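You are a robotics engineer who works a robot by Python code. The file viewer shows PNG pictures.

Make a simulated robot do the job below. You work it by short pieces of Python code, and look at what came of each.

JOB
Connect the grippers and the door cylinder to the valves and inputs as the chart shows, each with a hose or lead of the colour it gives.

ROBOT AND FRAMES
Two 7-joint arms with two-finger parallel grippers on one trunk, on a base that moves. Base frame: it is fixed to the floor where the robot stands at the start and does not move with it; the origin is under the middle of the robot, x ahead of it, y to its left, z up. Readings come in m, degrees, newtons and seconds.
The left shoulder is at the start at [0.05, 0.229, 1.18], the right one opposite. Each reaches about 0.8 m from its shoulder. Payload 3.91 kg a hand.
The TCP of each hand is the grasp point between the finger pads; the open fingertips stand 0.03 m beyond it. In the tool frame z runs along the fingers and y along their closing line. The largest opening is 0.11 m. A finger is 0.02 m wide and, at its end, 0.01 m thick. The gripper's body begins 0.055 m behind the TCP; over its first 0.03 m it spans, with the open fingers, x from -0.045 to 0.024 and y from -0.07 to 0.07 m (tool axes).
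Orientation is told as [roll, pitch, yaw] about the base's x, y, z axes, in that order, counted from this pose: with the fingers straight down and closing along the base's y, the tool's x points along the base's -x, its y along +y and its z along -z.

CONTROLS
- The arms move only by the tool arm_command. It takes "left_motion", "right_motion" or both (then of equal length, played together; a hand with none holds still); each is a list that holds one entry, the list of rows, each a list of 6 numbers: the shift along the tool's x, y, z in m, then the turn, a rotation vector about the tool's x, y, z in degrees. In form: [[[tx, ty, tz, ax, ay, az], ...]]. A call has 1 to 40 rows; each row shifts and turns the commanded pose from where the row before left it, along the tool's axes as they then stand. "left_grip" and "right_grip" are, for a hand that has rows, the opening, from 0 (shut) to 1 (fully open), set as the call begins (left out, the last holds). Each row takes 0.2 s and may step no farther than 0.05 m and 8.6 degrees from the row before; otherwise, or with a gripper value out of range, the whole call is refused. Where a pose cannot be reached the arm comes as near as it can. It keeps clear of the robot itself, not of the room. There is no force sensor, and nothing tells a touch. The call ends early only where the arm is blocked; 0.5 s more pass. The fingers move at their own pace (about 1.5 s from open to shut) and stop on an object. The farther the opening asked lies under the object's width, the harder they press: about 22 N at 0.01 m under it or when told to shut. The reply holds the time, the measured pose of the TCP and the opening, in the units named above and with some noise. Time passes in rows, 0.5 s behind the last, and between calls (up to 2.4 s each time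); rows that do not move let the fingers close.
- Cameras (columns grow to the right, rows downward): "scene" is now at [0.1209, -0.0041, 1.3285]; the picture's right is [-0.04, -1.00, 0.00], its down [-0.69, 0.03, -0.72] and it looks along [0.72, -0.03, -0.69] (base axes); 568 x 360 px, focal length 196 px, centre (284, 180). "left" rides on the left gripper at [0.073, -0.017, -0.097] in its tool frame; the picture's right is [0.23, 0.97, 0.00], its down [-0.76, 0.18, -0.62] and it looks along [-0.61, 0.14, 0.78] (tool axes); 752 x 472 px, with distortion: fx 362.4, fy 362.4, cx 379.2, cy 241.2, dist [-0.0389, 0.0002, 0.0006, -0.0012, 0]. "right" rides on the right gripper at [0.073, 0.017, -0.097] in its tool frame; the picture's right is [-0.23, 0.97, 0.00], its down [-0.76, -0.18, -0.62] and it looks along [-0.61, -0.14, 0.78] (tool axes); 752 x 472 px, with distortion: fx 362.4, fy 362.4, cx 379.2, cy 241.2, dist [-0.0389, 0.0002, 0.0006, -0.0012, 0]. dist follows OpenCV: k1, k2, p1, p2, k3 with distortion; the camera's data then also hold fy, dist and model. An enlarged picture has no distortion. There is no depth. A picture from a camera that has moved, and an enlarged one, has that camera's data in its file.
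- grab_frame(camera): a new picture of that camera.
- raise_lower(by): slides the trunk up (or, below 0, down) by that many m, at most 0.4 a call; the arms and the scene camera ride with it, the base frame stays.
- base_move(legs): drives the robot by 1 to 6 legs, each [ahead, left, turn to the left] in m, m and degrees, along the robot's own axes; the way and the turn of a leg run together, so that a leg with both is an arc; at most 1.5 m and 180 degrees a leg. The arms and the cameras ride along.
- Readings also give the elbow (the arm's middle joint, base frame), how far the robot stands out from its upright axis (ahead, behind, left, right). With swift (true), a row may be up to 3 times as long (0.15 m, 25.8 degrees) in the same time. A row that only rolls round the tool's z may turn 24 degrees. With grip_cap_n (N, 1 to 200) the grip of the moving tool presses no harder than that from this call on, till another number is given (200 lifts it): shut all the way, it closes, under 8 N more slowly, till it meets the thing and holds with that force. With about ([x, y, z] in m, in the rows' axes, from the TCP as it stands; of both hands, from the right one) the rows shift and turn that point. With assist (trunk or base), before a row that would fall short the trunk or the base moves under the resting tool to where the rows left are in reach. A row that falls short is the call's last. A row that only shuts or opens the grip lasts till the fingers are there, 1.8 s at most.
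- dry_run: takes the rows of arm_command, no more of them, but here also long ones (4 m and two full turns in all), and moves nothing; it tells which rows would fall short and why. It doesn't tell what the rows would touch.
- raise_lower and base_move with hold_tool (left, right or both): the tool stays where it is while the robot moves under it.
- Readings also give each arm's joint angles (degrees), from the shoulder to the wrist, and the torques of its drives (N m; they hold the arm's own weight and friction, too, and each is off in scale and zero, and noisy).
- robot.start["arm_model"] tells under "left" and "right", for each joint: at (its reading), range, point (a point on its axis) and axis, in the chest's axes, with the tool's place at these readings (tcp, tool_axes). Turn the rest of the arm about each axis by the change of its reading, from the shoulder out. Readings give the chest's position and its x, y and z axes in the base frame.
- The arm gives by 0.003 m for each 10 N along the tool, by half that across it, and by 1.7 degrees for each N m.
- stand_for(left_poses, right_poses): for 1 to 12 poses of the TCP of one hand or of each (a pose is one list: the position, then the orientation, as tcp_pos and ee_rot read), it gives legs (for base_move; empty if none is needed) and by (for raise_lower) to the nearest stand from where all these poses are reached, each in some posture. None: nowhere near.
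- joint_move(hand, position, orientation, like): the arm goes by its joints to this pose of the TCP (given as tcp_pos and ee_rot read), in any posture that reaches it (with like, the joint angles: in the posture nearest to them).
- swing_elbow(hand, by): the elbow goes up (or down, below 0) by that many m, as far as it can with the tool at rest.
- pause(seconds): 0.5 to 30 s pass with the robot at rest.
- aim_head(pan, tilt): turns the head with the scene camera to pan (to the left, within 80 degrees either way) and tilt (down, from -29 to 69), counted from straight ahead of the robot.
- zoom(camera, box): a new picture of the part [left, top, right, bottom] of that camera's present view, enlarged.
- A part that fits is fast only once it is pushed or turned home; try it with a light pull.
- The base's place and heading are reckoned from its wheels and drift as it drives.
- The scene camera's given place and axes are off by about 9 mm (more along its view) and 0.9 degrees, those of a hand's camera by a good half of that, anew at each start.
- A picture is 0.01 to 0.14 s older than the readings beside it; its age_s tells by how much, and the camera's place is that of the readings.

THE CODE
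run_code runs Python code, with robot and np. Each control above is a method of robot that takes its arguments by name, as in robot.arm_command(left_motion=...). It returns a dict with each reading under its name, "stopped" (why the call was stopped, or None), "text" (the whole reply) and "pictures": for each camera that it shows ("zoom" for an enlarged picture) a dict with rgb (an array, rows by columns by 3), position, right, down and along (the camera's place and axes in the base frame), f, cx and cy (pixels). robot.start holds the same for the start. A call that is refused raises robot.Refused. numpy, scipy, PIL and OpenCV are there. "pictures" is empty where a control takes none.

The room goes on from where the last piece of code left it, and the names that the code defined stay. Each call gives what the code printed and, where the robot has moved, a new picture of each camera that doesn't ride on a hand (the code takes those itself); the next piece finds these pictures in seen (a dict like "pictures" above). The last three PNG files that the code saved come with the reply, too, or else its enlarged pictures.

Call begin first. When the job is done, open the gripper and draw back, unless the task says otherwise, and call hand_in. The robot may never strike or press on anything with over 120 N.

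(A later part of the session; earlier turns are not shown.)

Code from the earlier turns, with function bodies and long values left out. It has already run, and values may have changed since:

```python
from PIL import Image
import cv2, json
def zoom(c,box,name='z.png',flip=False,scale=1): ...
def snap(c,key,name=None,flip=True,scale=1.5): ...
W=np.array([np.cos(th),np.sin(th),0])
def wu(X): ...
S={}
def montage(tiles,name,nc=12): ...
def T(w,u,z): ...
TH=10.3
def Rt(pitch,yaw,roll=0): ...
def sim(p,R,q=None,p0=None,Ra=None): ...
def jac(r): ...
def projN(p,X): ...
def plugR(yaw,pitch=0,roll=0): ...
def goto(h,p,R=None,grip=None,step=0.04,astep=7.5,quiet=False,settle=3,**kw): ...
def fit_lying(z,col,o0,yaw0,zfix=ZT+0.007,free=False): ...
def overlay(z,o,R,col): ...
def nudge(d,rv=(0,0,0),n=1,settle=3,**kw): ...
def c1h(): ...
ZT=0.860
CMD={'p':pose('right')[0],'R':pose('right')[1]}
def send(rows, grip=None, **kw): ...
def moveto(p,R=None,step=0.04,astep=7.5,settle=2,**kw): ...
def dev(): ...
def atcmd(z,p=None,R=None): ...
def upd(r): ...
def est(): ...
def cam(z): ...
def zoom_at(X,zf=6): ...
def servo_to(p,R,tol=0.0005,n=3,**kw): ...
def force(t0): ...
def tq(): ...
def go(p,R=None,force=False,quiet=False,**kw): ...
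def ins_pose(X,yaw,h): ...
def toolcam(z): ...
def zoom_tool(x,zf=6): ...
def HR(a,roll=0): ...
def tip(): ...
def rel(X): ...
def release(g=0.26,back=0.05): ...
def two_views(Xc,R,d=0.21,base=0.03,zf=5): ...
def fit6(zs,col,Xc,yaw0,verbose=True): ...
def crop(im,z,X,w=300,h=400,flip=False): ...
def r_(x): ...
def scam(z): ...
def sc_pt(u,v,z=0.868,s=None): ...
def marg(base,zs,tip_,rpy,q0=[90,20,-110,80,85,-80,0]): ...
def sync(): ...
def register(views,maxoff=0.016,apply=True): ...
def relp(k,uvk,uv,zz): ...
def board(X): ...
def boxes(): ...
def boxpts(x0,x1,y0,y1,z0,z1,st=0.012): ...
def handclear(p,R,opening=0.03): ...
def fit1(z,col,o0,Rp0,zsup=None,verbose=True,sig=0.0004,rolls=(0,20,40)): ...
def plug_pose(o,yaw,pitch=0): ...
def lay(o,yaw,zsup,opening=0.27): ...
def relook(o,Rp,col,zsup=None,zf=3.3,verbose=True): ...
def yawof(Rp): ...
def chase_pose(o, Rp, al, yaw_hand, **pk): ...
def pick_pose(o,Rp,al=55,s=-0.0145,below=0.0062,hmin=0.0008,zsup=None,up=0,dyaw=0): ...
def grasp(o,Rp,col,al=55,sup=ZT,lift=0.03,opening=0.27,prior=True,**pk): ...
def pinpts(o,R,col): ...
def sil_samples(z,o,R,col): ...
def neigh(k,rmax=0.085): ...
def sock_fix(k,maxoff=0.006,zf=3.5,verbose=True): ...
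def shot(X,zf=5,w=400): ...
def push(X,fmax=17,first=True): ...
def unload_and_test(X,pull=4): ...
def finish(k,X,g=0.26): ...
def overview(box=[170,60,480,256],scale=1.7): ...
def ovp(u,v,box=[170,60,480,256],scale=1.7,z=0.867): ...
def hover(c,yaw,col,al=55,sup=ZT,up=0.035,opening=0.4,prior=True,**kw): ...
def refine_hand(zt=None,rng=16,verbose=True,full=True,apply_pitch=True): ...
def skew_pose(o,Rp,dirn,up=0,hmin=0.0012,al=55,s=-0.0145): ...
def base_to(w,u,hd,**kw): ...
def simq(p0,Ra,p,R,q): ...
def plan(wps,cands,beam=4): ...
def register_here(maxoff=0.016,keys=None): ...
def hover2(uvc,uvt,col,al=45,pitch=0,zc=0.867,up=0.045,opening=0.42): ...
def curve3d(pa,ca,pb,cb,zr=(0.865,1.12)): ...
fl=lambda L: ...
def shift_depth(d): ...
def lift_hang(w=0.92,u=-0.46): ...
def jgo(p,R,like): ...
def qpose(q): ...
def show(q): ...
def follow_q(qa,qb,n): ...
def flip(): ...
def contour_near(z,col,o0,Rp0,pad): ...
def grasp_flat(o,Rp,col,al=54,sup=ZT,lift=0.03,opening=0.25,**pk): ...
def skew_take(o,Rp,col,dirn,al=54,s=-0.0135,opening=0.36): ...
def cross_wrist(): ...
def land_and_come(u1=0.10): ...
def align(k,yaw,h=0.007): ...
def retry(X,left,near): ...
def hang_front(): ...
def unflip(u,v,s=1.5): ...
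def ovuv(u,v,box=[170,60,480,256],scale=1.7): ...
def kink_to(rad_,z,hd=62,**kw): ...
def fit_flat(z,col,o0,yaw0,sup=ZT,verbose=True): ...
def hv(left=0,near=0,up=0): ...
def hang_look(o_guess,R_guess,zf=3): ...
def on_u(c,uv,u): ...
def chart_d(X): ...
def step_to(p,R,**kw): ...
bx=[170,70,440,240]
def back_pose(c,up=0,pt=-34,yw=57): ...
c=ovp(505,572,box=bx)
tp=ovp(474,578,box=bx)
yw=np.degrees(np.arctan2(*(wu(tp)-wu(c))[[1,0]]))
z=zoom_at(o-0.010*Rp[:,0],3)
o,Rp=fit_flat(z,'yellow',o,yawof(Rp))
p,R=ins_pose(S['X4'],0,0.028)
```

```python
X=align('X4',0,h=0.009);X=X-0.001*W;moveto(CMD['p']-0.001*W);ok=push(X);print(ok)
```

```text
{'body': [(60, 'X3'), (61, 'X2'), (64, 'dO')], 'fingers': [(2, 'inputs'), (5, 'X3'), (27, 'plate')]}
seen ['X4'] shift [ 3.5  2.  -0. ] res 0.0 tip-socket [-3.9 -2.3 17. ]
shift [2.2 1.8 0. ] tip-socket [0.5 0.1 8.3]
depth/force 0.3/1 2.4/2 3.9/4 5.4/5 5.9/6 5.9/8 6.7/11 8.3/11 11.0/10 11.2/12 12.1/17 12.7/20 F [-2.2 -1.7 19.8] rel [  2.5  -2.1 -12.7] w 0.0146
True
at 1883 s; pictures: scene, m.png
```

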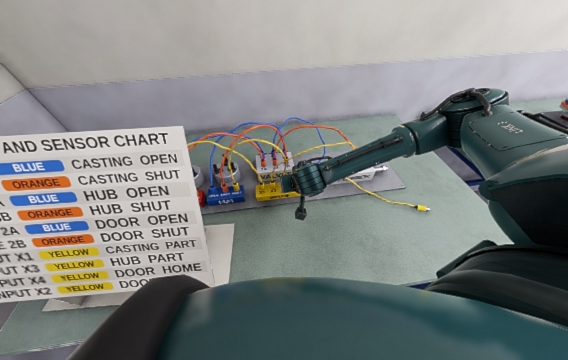

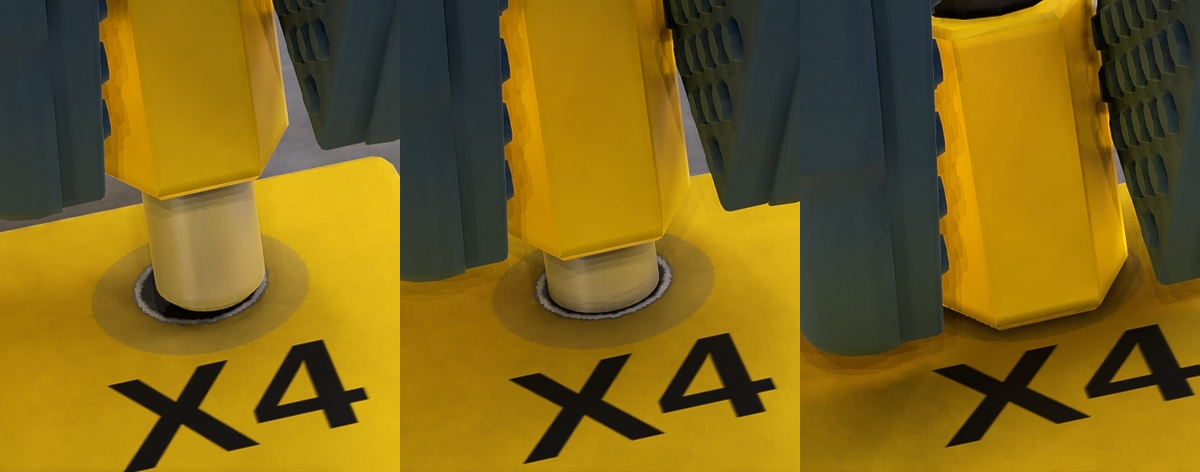

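```python
finish('X4',X,0.215)
dS_=X+0.001*W-S['X4'];dS_[2]=0
for k in S:S[k]=S[k]+dS_
go(T(0.635,0.035,1.0),Rt(-26,4),step=0.008,astep=3)
go(T(0.615,-0.01,1.05),Rt(-15,20),step=0.012,astep=4)
go(T(0.58,-0.14,1.05),Rt(10,60),step=0.02,astep=5)
bx3=[190,70,480,253];overview(bx3)
```

```text
pull test 11.8/10 11.7/3 11.3/2 11.8/0 12.4/-2 12.3/-4 12.1/-7 HELD
at [0.6352 0.0379 1.0003] [  0.4 -26.2   3.6] w 0.0241 q [  83   59 -104  134   47  -78   94] chart 0.15 armz 1.05 err 0.0029
at [ 0.6138 -0.0075  1.0495] [  0.4 -15.2  19.8] w 0.0241 q [  94   73 -101  136   72  -76   61] chart 0.18 armz 1.10 err 0.0028
at [ 0.5809 -0.1388  1.0489] [ 0.1  9.8 60. ] w 0.0241 q [  94   88 -100  130   86  -95   -2] chart 0.30 armz 1.11 err 0.0018
at 1901 s; pictures: scene, z.png, ov.png
```

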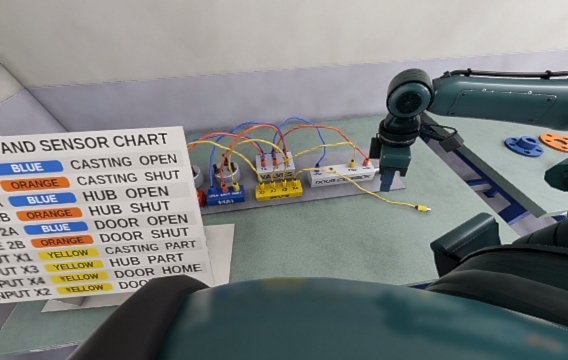

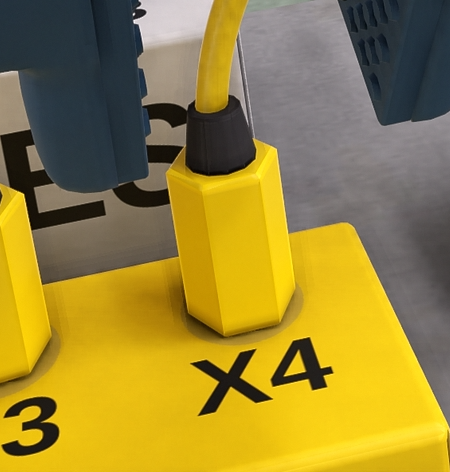

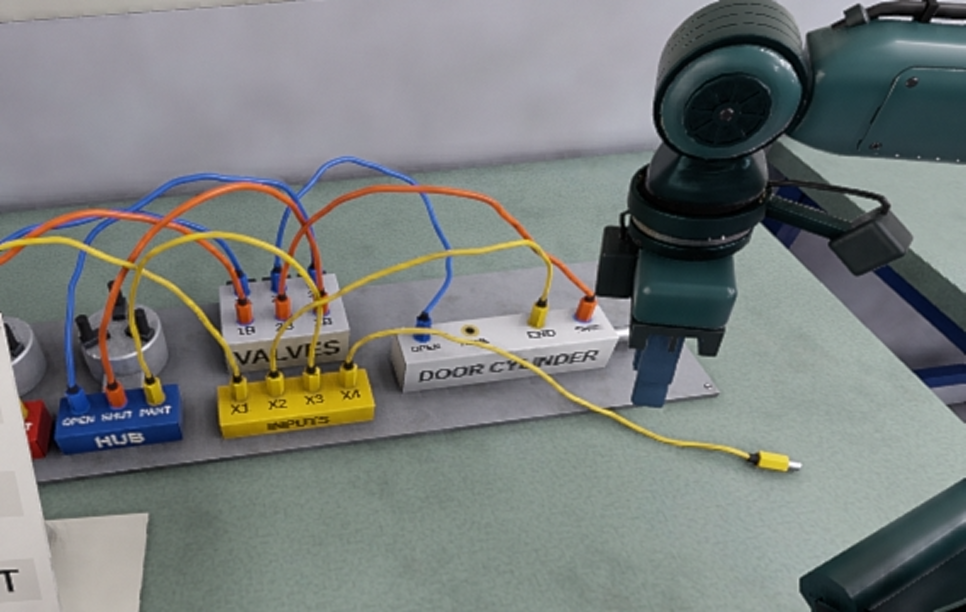

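```python
c=ovp(772,461,box=bx3);tp=ovp(801,466,box=bx3);yw=np.degrees(np.arctan2(*(wu(tp)-wu(c))[[1,0]]));print(wu(c),yw)
Rp=plugR(yw+TH);o=c+0.012*Rp[:,0]
p,R=pick_pose(o,Rp,52);hc=handclear(p,R);print(hc,sim(p,R))
p,R=pick_pose(o,Rp,49,up=0.035);go(p,R,step=0.02,astep=5,grip=0.36)
z=zoom_at(o-0.010*Rp[:,0],3)
o,Rp=fit1(z,'yellow',o,Rp,ZT);o,Rp=fit_flat(z,'yellow',o,yawof(Rp))
Image.fromarray(overlay(z,o,Rp,'yellow')).save('z.png')
p,R=pick_pose(o,Rp,52);print(handclear(p,R),sim(p,R))
```

```text
[ 0.5811 -0.3289  0.867 ] -113.56313986477466
{'body': [(27, 'plate'), (33, 'door'), (33, 'table')], 'fingers': [(1, 'table'), (36, 'plate'), (89, 'door')]} {'q': array([  64.,   72., -108.,   95.,   58.,  -98.,  -16.]), 'err': np.float64(0.0), 'margin': 16, 'chart': np.float64(0.304), 'armz': np.float64(0.902)}
at [ 0.5877 -0.3083  0.9216] [-0.1 48.5 66.4] w 0.0398 q [  78   77 -118  102   61  -98  -17] chart 0.33 armz 0.94 err 0.0039
centre [ 0.5798 -0.328   0.8664] yaw(table) -113.8 pitch(down+) -0.0 roll -3.3 low 0.8592 res 0.38
flat centre [ 0.5798 -0.3277  0.867 ] yaw -113.7 res 0.79 n 104
{'body': [(28, 'plate'), (33, 'door'), (33, 'table')], 'fingers': [(1, 'table'), (37, 'plate'), (89, 'door')]} {'q': array([  68.,   72., -114.,   95.,   60.,  -97.,  -15.]), 'err': np.float64(0.0), 'margin': 18, 'chart': np.float64(0.331), 'armz': np.float64(0.902)}
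at 1904 s; pictures: scene, z.png
```

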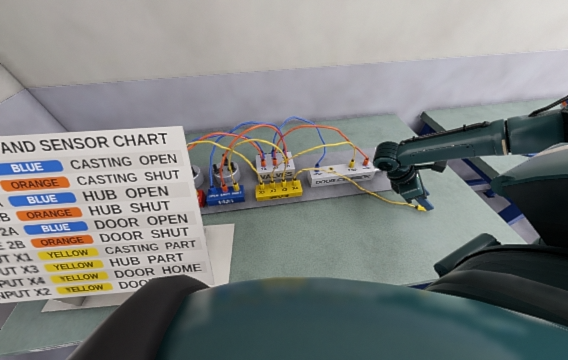

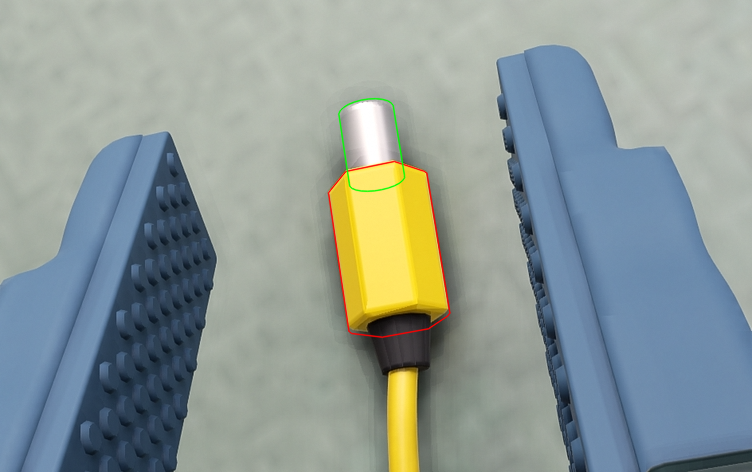

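```python
grasp_flat(o,Rp,'yellow',al=52)
go(T(0.61,-0.27,0.99),Rt(25,58),step=0.012,astep=4)
go(T(0.645,-0.235,1.08),Rt(-22,30),step=0.01,astep=4)
zoom('scene',bx3,'z.png',scale=1.3)
go(T(0.675,-0.11,1.06),Rt(-36,8),step=0.008,astep=3)
overview(bx3)
```

```text
flat centre [ 0.5795 -0.3275  0.867 ] yaw -114.3 res 1.68 n 185
in tool [-4.   0.4 28.2] [ 0.62  -0.005  0.785] F [-0.   0.1 -0.1] C1h 1.2
width 0.015
in-hand shift along 0.21 lateral 0.03 mm, pitch -2 roll 2 score 8.7 [ 3.5  0.  37.8] lean 38.3
at [ 0.6113 -0.2678  0.9872] [ 0.1 24.9 58.2] w 0.015 q [  89   89 -108  109   75  -95  -20] chart 0.33 armz 1.04 err 0.0038
at [ 0.6454 -0.2329  1.0795] [  0.3 -22.5  29.6] w 0.015 q [ 102  111 -100  119   90  -71   -6] chart 0.33 armz 1.13 err 0.0022
at [ 0.6766 -0.109   1.0607] [  0.4 -36.4   7.6] w 0.015 q [  99   94 -110  135   51  -60   59] chart 0.29 armz 1.10 err 0.0020
at 1919 s; pictures: scene, m.png, z.png, ov.png
```

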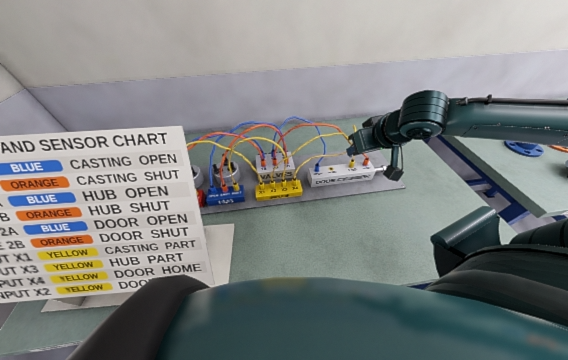

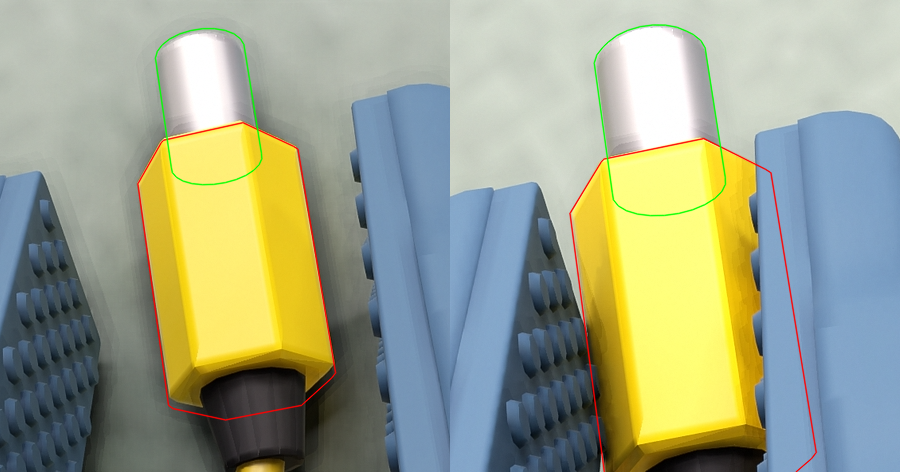

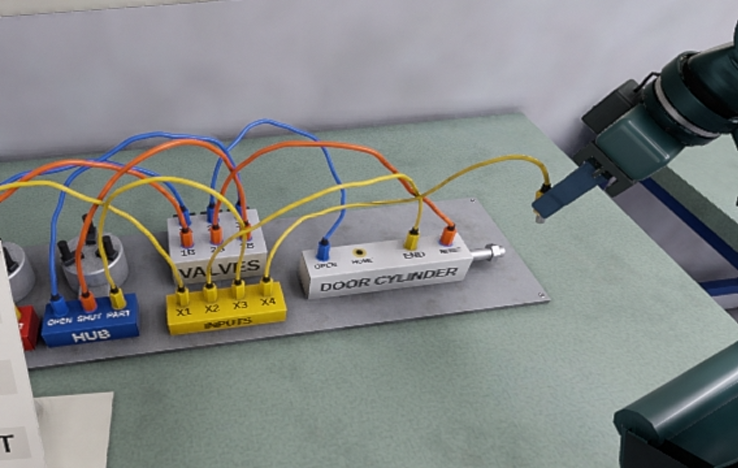

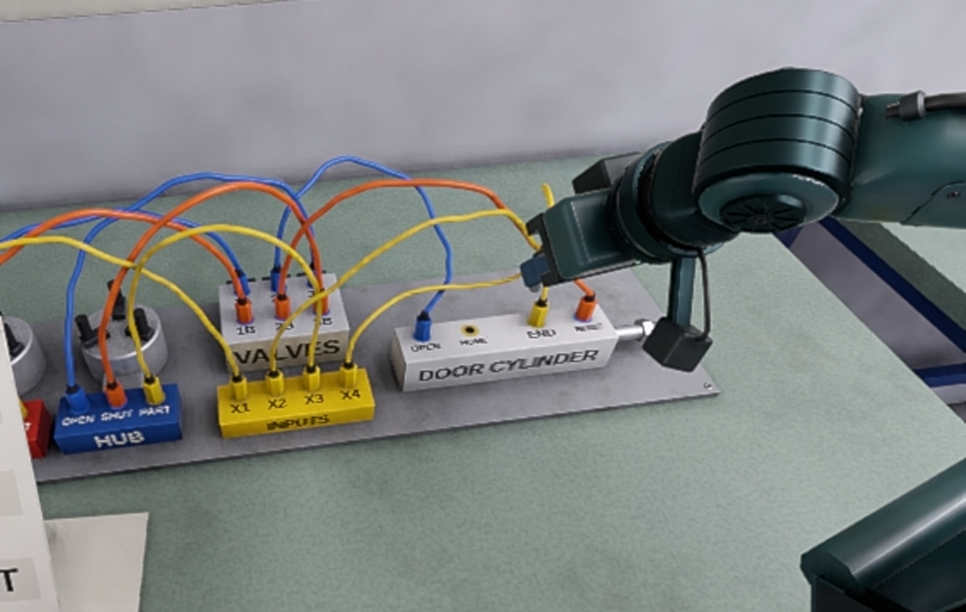

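```python
p,R=ins_pose(S['dH'],4,0.022);go(p-0.045*W,R,step=0.006,astep=3)
snap('right','v4');overview(bx3)
```

```text
at [ 0.6901 -0.0877  0.9782] [  0.5 -38.4   3.8] w 0.015 q [  92   82 -122  129   27  -55   85] chart 0.28 armz 1.01 err 0.0019
at 1923 s; pictures: scene, v4.png, ov.png
```

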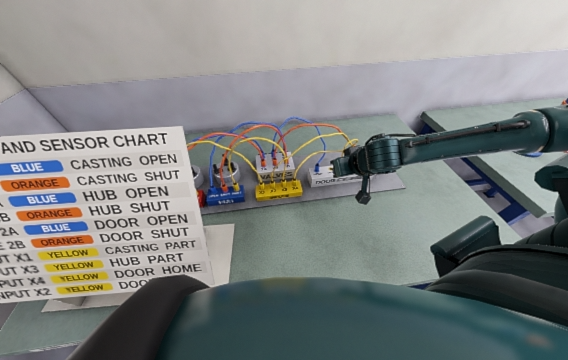

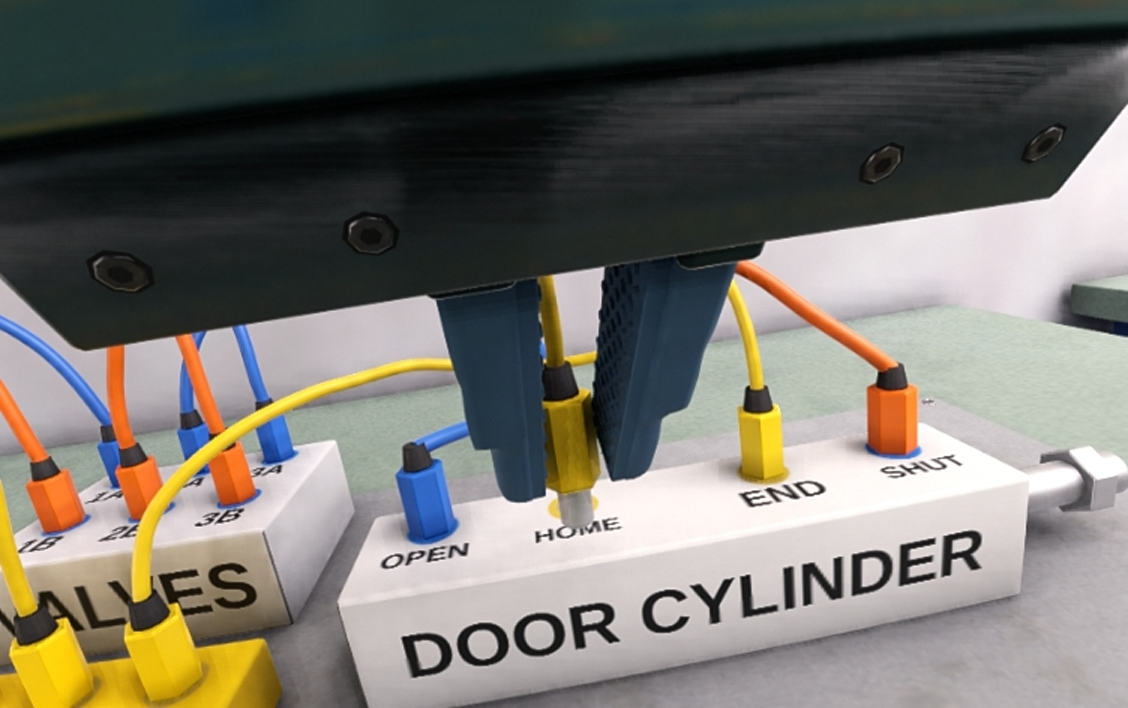

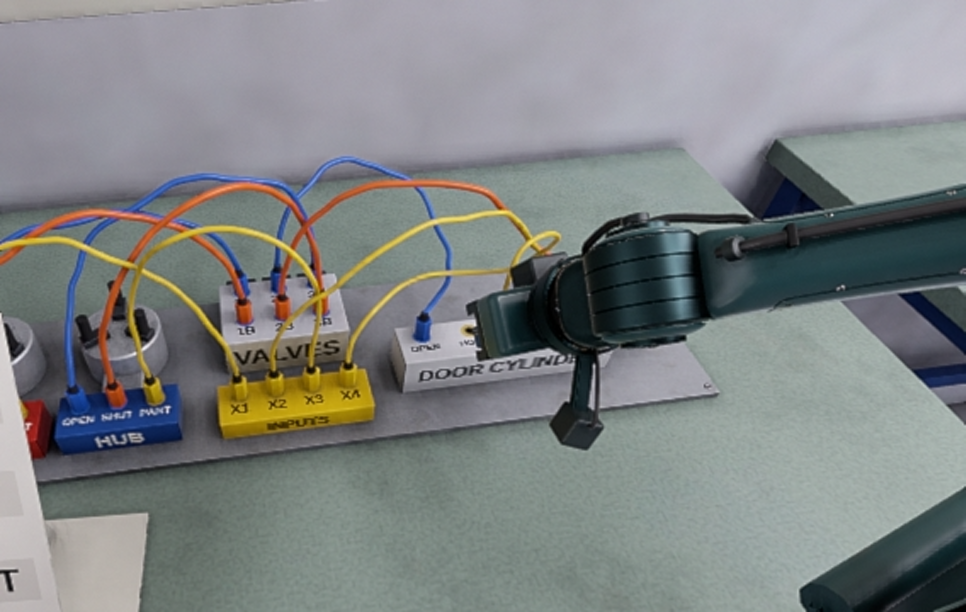

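```python
go(p,R,step=0.005)
im=refine_hand(apply_pitch=False)
snap('right','v4');overview(bx3)
```

```text
at [ 0.7348 -0.0867  0.9787] [  0.5 -38.4   3.8] w 0.015 q [  92   76 -120  120   33  -51   81] chart 0.29 armz 1.01 err 0.0022
in-hand shift along -0.08 lateral -0.01 mm, pitch -1 roll -2 score 6.7 [ 3.5  0.  37.7] lean 38.3
at 1925 s; pictures: scene, v4.png, ov.png
```

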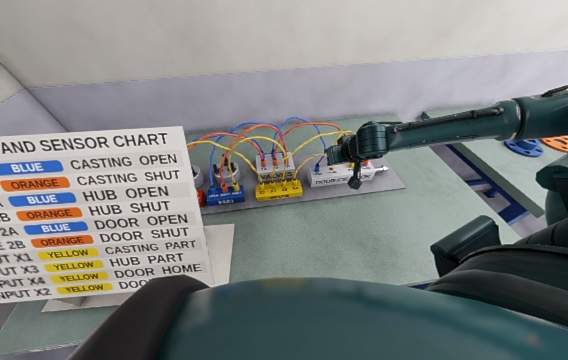

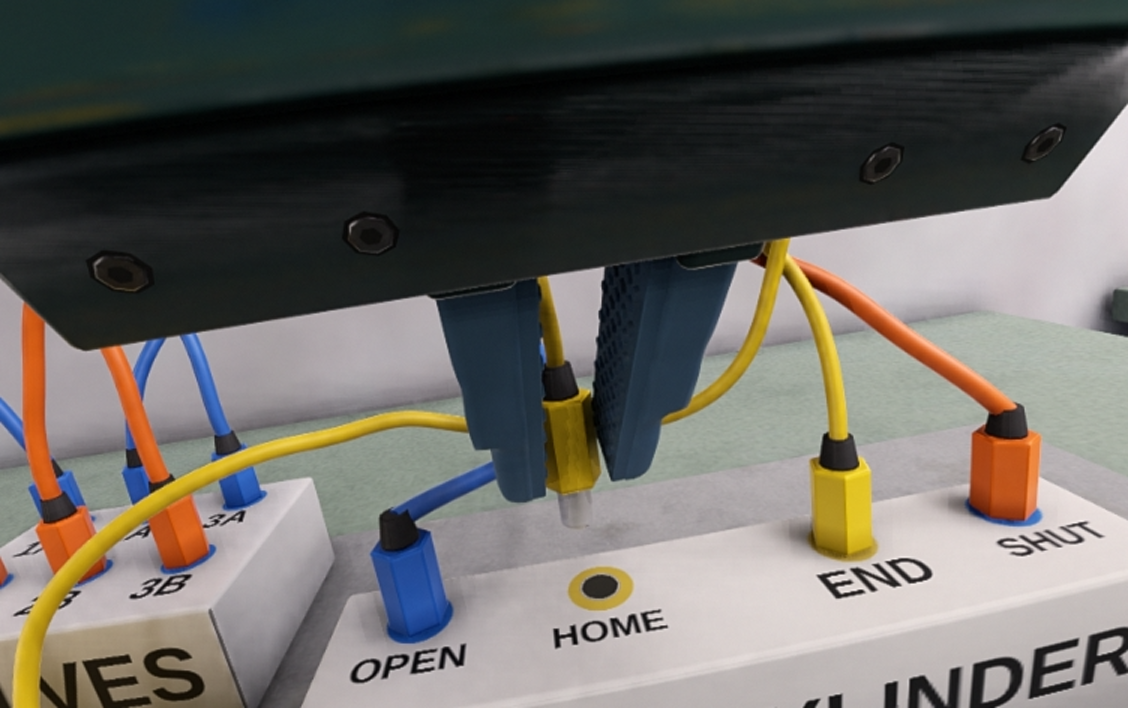

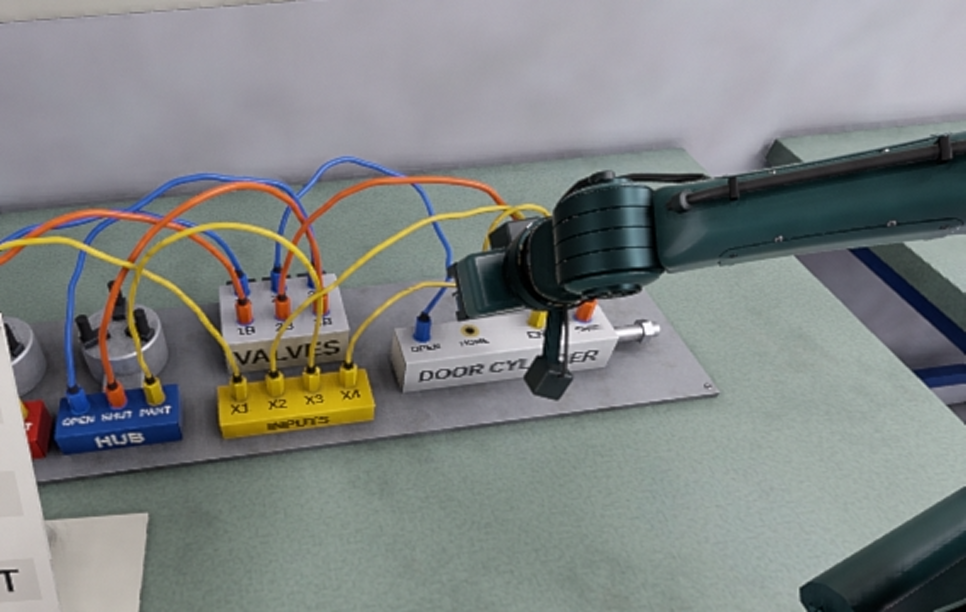

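```python
X=align('dH',4,h=0.009);X=X-0.001*W;moveto(CMD['p']-0.001*W);ok=push(X);print(ok)
```

```text
{'body': [(56, 'dE'), (62, 'dO'), (69, 'dS')], 'fingers': [(2, 'door'), (16, 'dO'), (32, 'dE')]}
seen ['dH'] shift [ 1.8 -0.8 -0. ] res 0.0 tip-socket [-3.1  1.1 15.3]
shift [ 1.3 -1.5  0. ] tip-socket [0.2 0.2 9.5]
depth/force -0.1/1 1.4/2 2.7/4 5.2/4 5.2/5 6.0/7 7.1/8 8.9/10 11.4/9 10.5/11 10.3/14 10.7/18 F [-3.9 -2.5 18. ] rel [  0.6   0.7 -10.7] w 0.015
True
at 1938 s; pictures: scene, m.png
```

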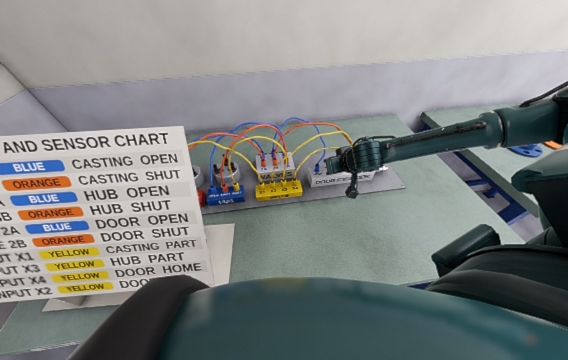

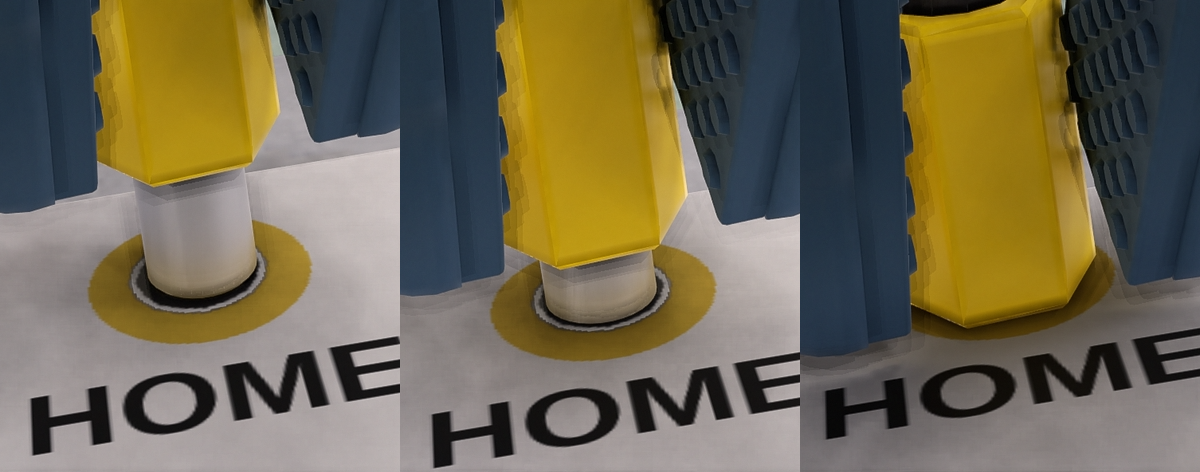

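```python
finish('dH',X,0.25)
overview(bx3)
go(T(0.672,-0.09,0.985),Rt(-34,4),step=0.006,astep=3)
snap('right','v4');zoom('scene',bx3,'m.png',scale=1.7)
```

```text
pull test 10.1/9 11.0/3 10.8/2 10.8/-0 9.5/-3 9.8/-7 HELD
at [ 0.6731 -0.0877  0.986 ] [  0.2 -34.3   3.6] w 0.0281 q [  89   84 -117  131   35  -58   79] chart 0.28 armz 1.03 err 0.0028
at 1950 s; pictures: scene, ov.png, v4.png, m.png
```

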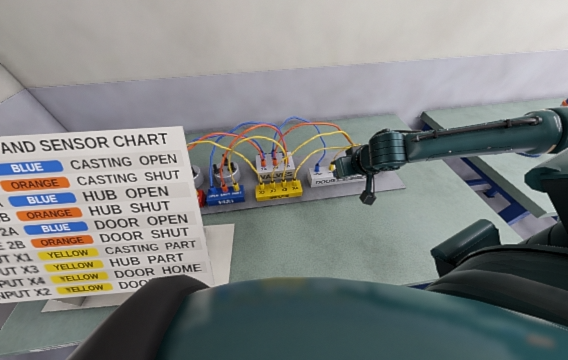

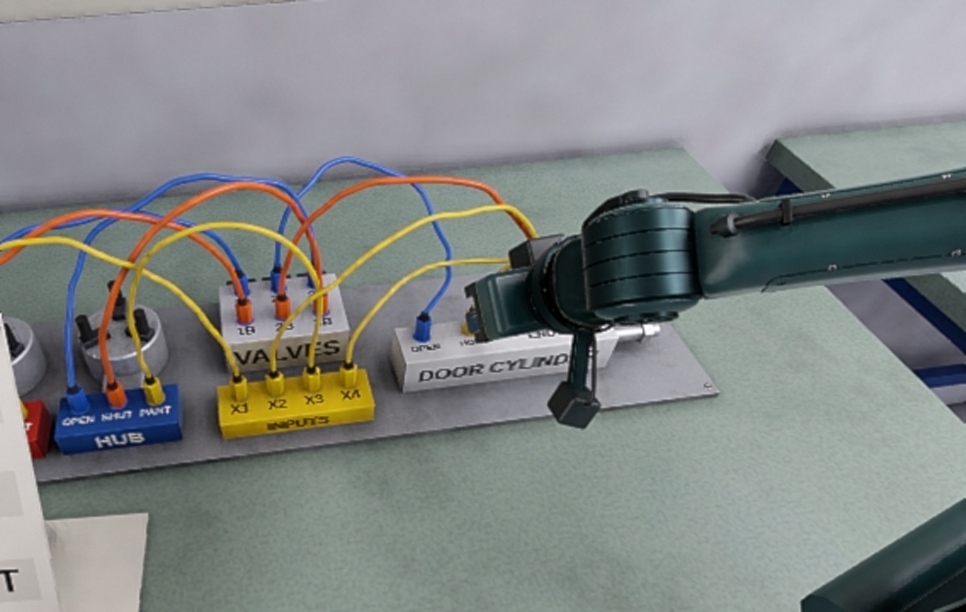

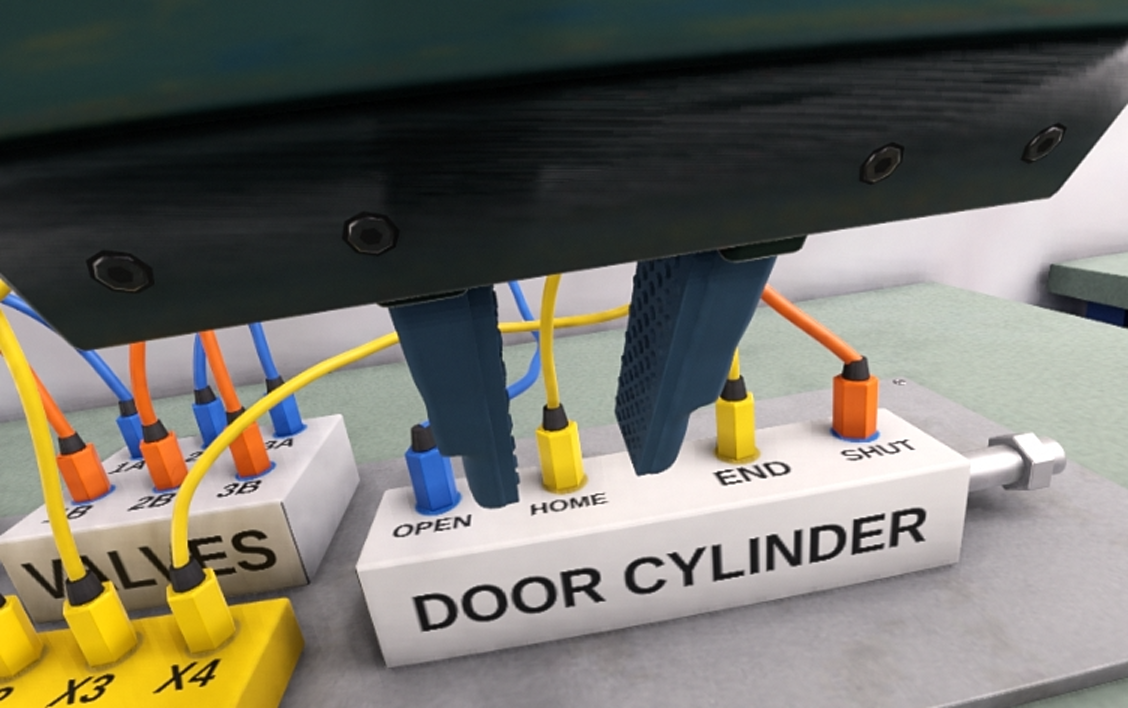

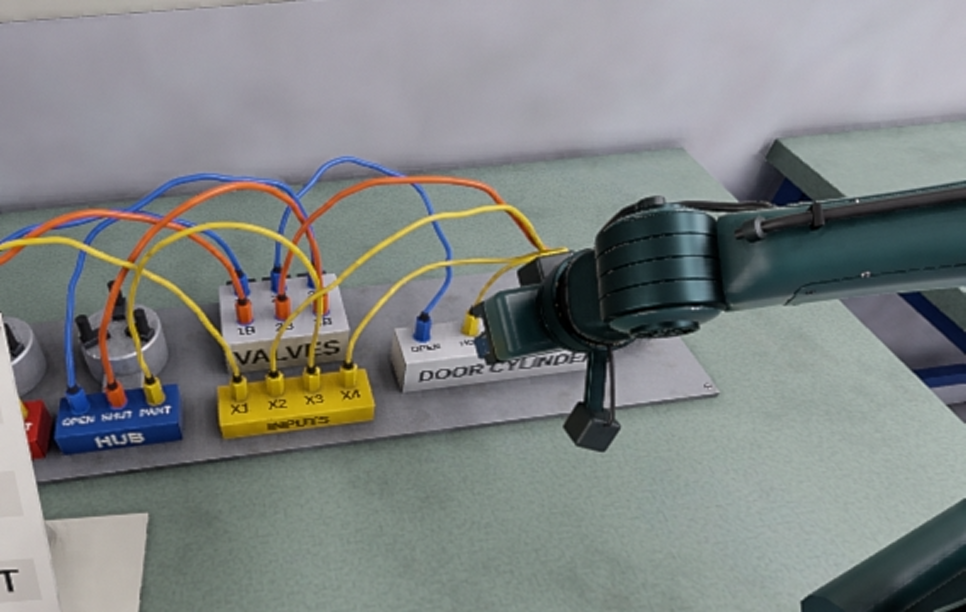

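```python
go(T(0.635,-0.10,0.955),Rt(-32,4),step=0.005,astep=3)
zoom('scene',[270,100,420,200],'m.png',scale=1.7)
```

```text
at [ 0.6358 -0.0968  0.956 ] [  0.2 -32.2   3.7] w 0.0281 q [  83   86 -119  134   27  -56   84] chart 0.28 armz 1.00 err 0.0034
at 1953 s; pictures: scene, m.png
```

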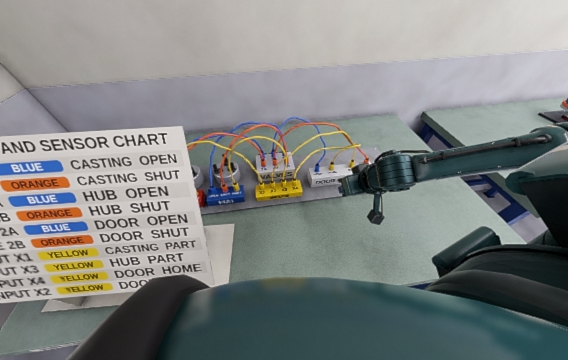

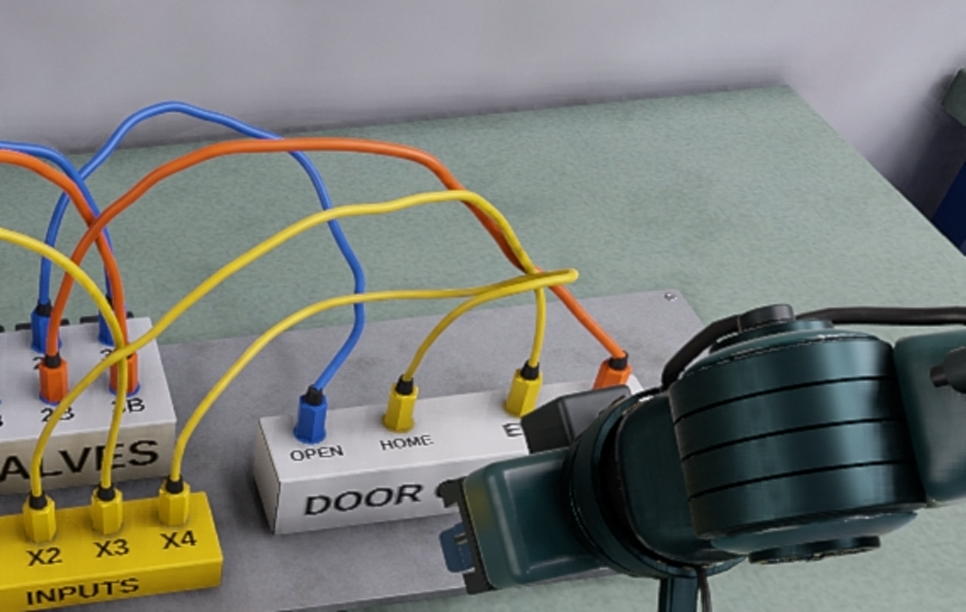

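```python
def tiles(keys,name,zf=6,w=300):
    out=[]
    for k in keys:
        z=zoom_at(S[k]+[0,0,0.010],zf);u,v=projN(z,[S[k]+[0,0,0.010]])[0]
        im=z['rgb'][::-1,::-1];u=751-u;l=int(min(max(u-w/2,0),752-w));im=np.ascontiguousarray(im[:,l:l+w]);cv2.putText(im,k,(8,30),cv2.FONT_HERSHEY_SIMPLEX,1,(255,0,255),2);out.append(im)
    montage(out,name)
go(T(0.635,-0.11,0.975),Rt(-30,0),step=0.008,grip=1.0);send([[0]*6]*4)
tiles(['dO','dH','dE','dS'],'t1.png')
go(T(0.63,0.09,0.985),Rt(-28,5),step=0.012)
tiles(['X1','X2','X3','X4'],'t2.png')
snap('right','v4')
```

```text
at [ 0.6359 -0.1066  0.9751] [  0.2 -30.   -0.2] w 0.11 q [  86   89 -116  135   36  -60   80] chart 0.28 armz 1.02 err 0.0035
at [0.6314 0.0909 0.9852] [ -0.  -27.8   5. ] w 0.11 q [  86   45 -111  129   45  -79  104] chart 0.10 armz 1.03 err 0.0017
at 1959 s; pictures: scene, t1.png, t2.png, v4.png
```

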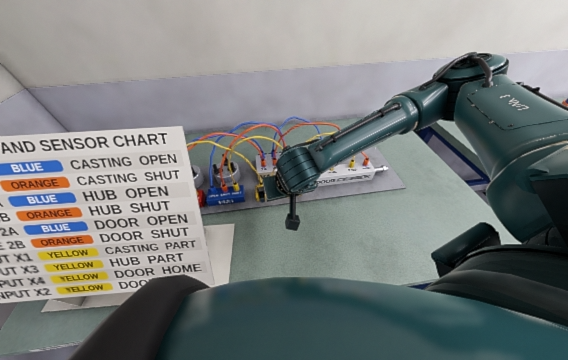

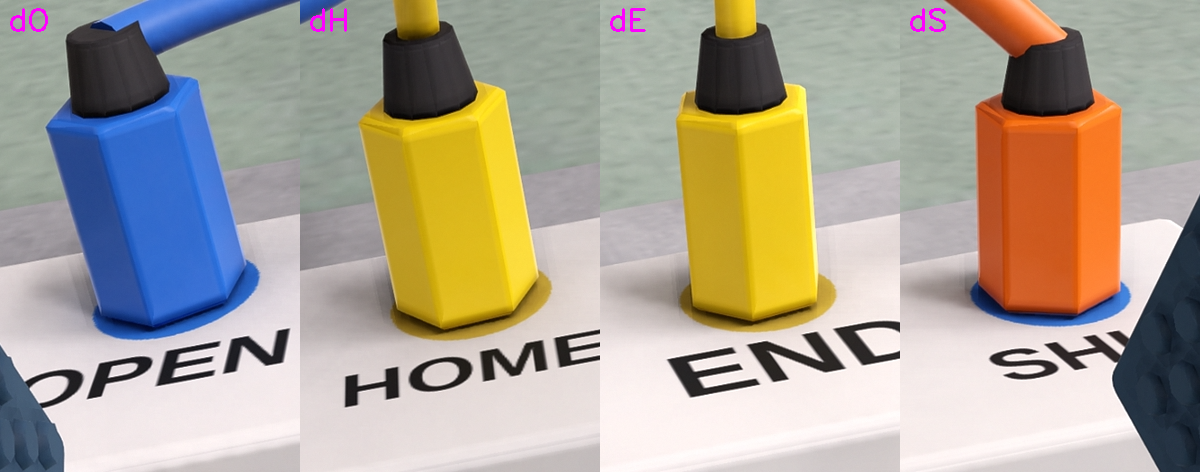

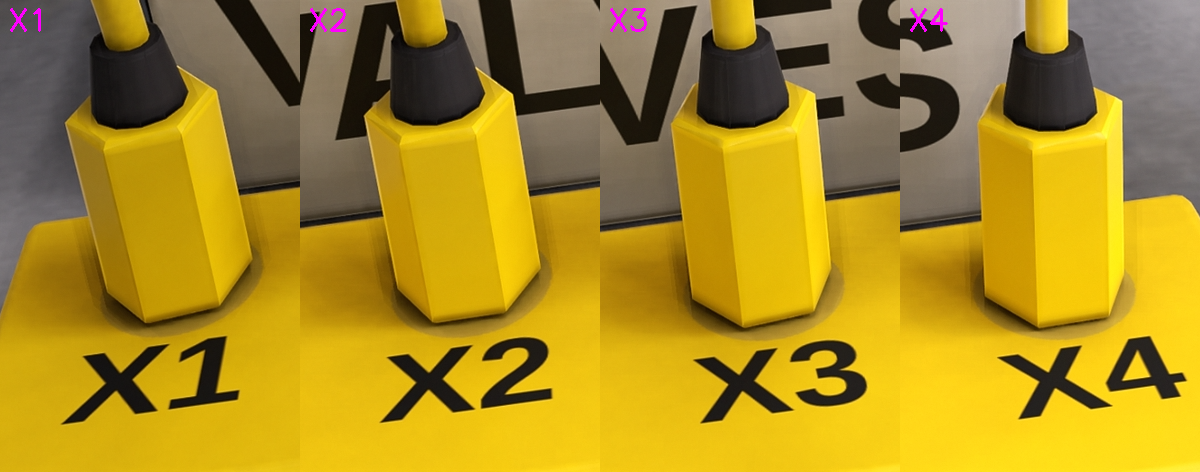

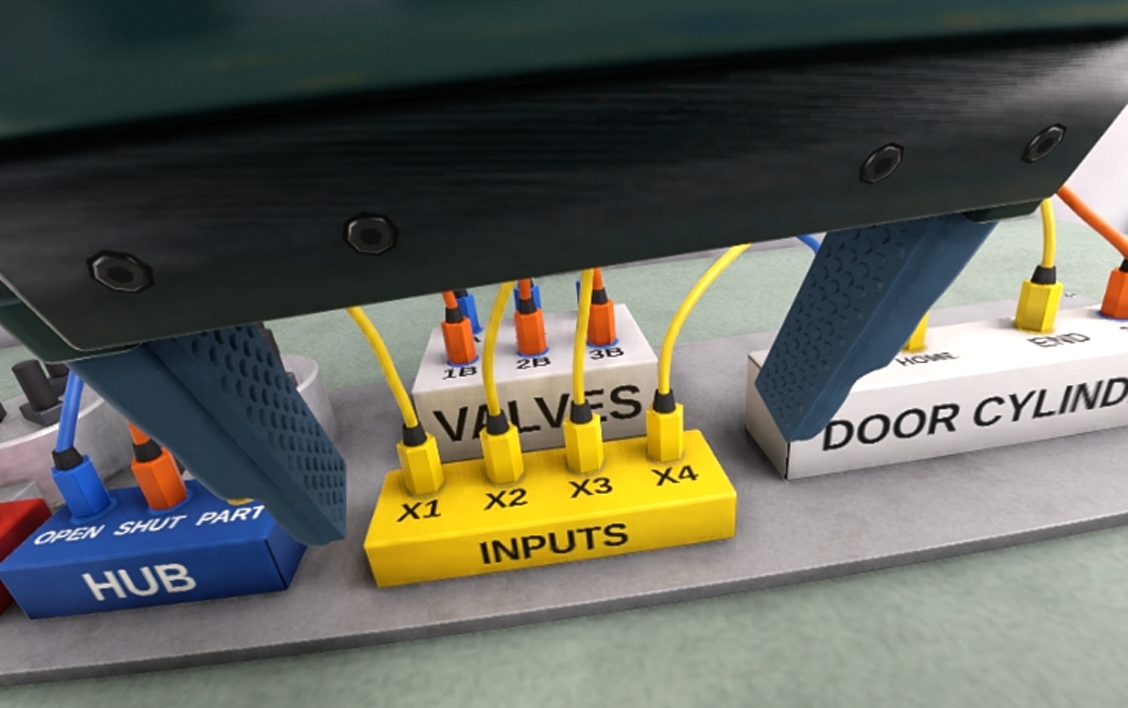

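```python
tiles(['1B','2B','3B'],'t1.png')
go(T(0.635,0.18,0.975),Rt(-32,48),step=0.01,astep=4)
tiles(['hO','hS','hP'],'t2.png');tiles(['cO','cS','cP'],'t3.png')
```

```text
at [0.6366 0.1822 0.9774] [  0.  -32.2  48.1] w 0.11 q [  89   39 -115  121   44  -52   68] chart 0.06 armz 1.02 err 0.0036
at 1961 s; pictures: scene, t1.png, t2.png, t3.png
```

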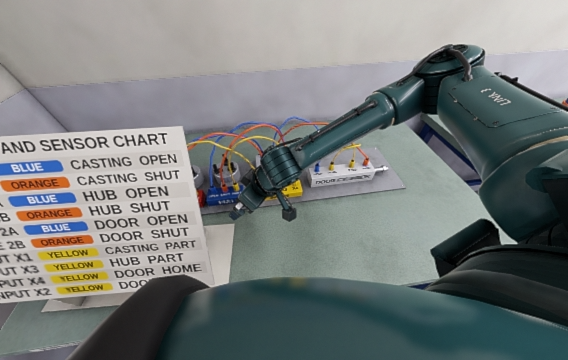

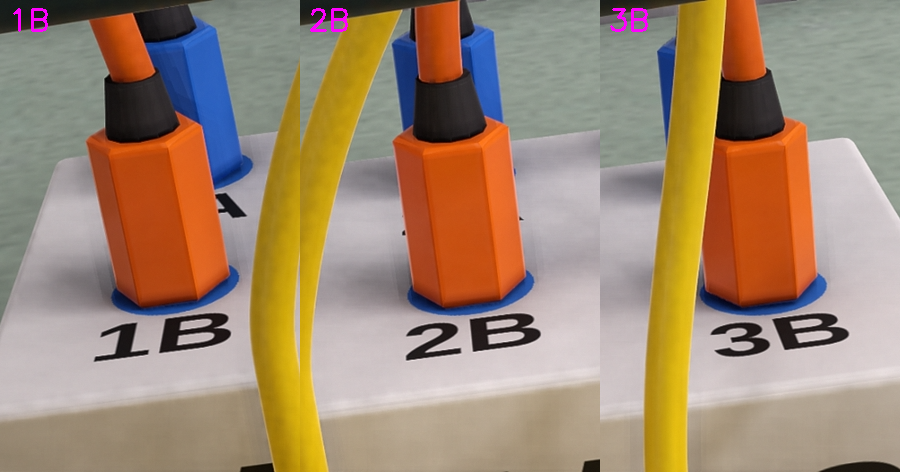

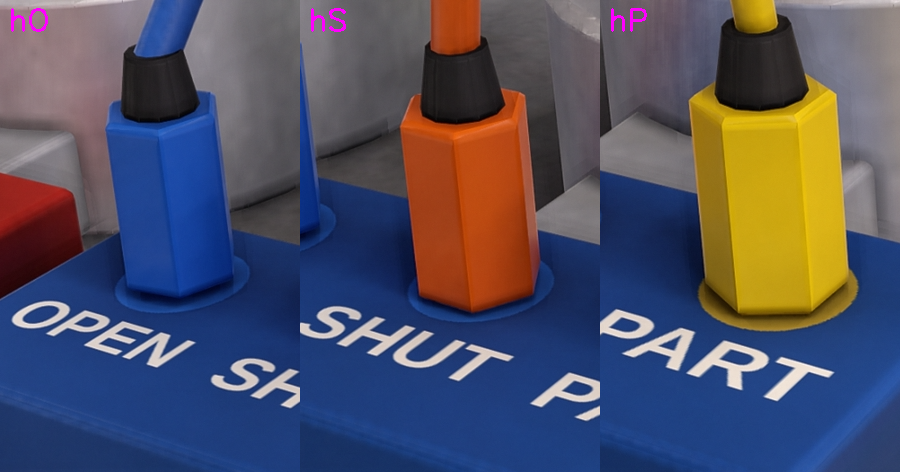

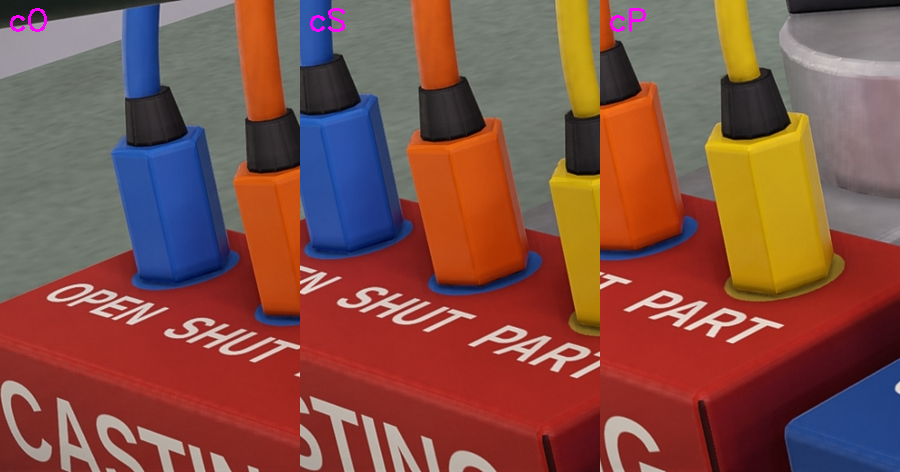

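```python
go(T(0.62,0.08,0.99),Rt(-28,40),step=0.012,astep=4)
go(T(0.635,-0.04,1.01),Rt(-36,32),step=0.012,astep=4)
tiles(['1A','2A','3A'],'t1.png')
go(T(0.58,-0.22,1.03),Rt(-20,30),step=0.015,astep=4)
base_to(0.10,0.15,15.8)
zoom('scene',[0,80,200,260],'t2.png',scale=1.7)
base_to(0.10,-0.08,15.8)
```

```text
at [0.6206 0.0815 0.9915] [ -0.1 -28.   40.1] w 0.11 q [  94   57 -118  133   47  -56   66] chart 0.12 armz 1.04 err 0.0022
at [ 0.6357 -0.0388  1.011 ] [ -0.  -36.1  31.9] w 0.11 q [  94   89 -119  138   43  -46   50] chart 0.24 armz 1.05 err 0.0017
at [ 0.5815 -0.2181  1.0291] [ -0.  -20.2  30.2] w 0.11 q [  96  120 -106  130   82  -64   -4] chart 0.33 armz 1.08 err 0.0025
base [0.1045 0.1499 0.    ] 15.3 None
base [ 0.1015 -0.0766  0.    ] 15.2 None
at 1975 s; pictures: scene, t1.png, t2.png
```

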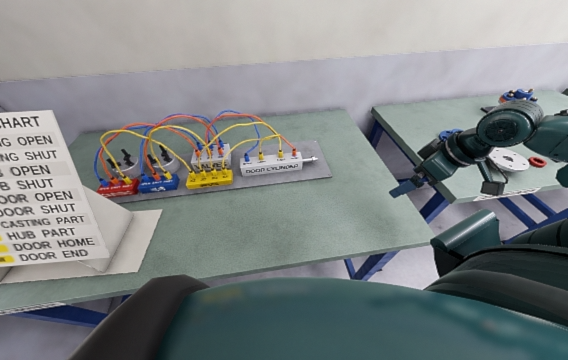

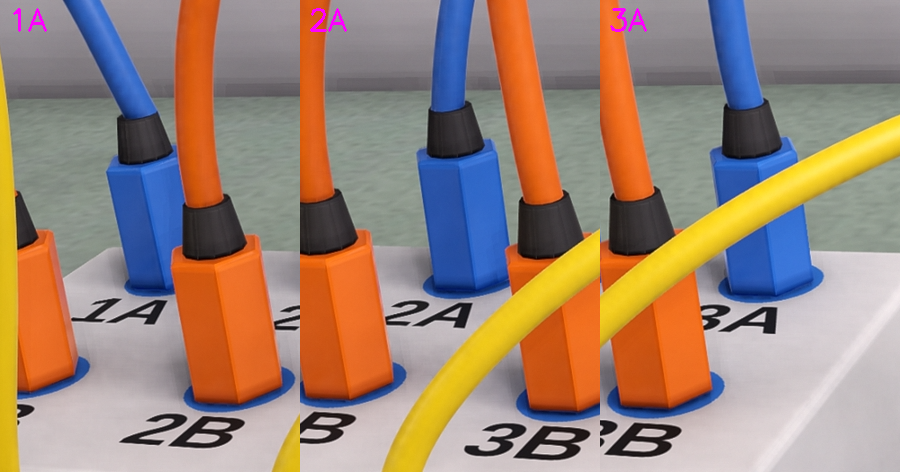

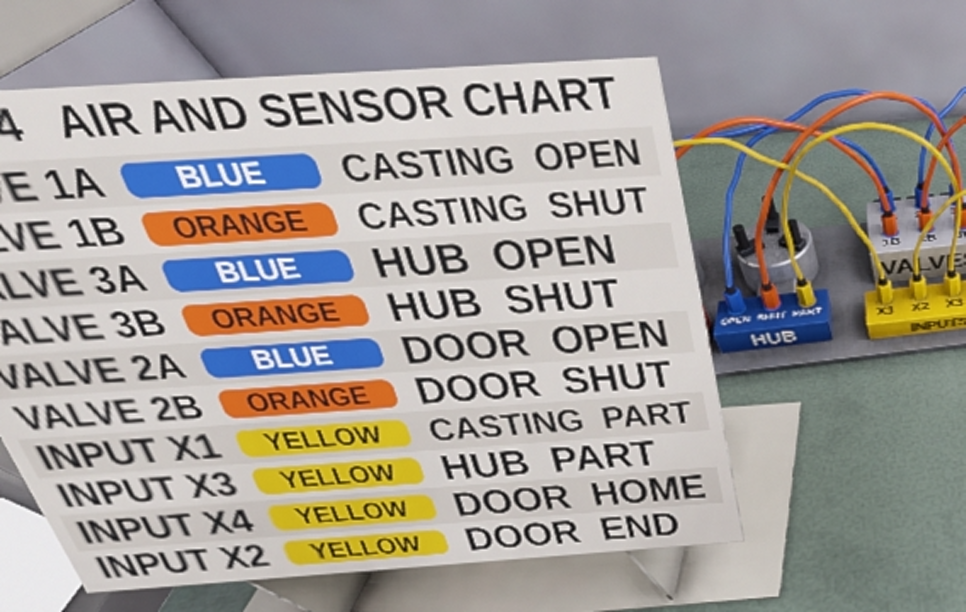

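```python
r=upd(robot.pause(seconds=5));print(r['right_gripper_width'],r['left_gripper_width'])
zoom('scene',[85,105,245,205],'t1.png',scale=2)
zoom('scene',[175,100,335,200],'t2.png',scale=2)
```

```text
0.11 0.1099
at 1980 s; pictures: scene, t1.png, t2.png
```

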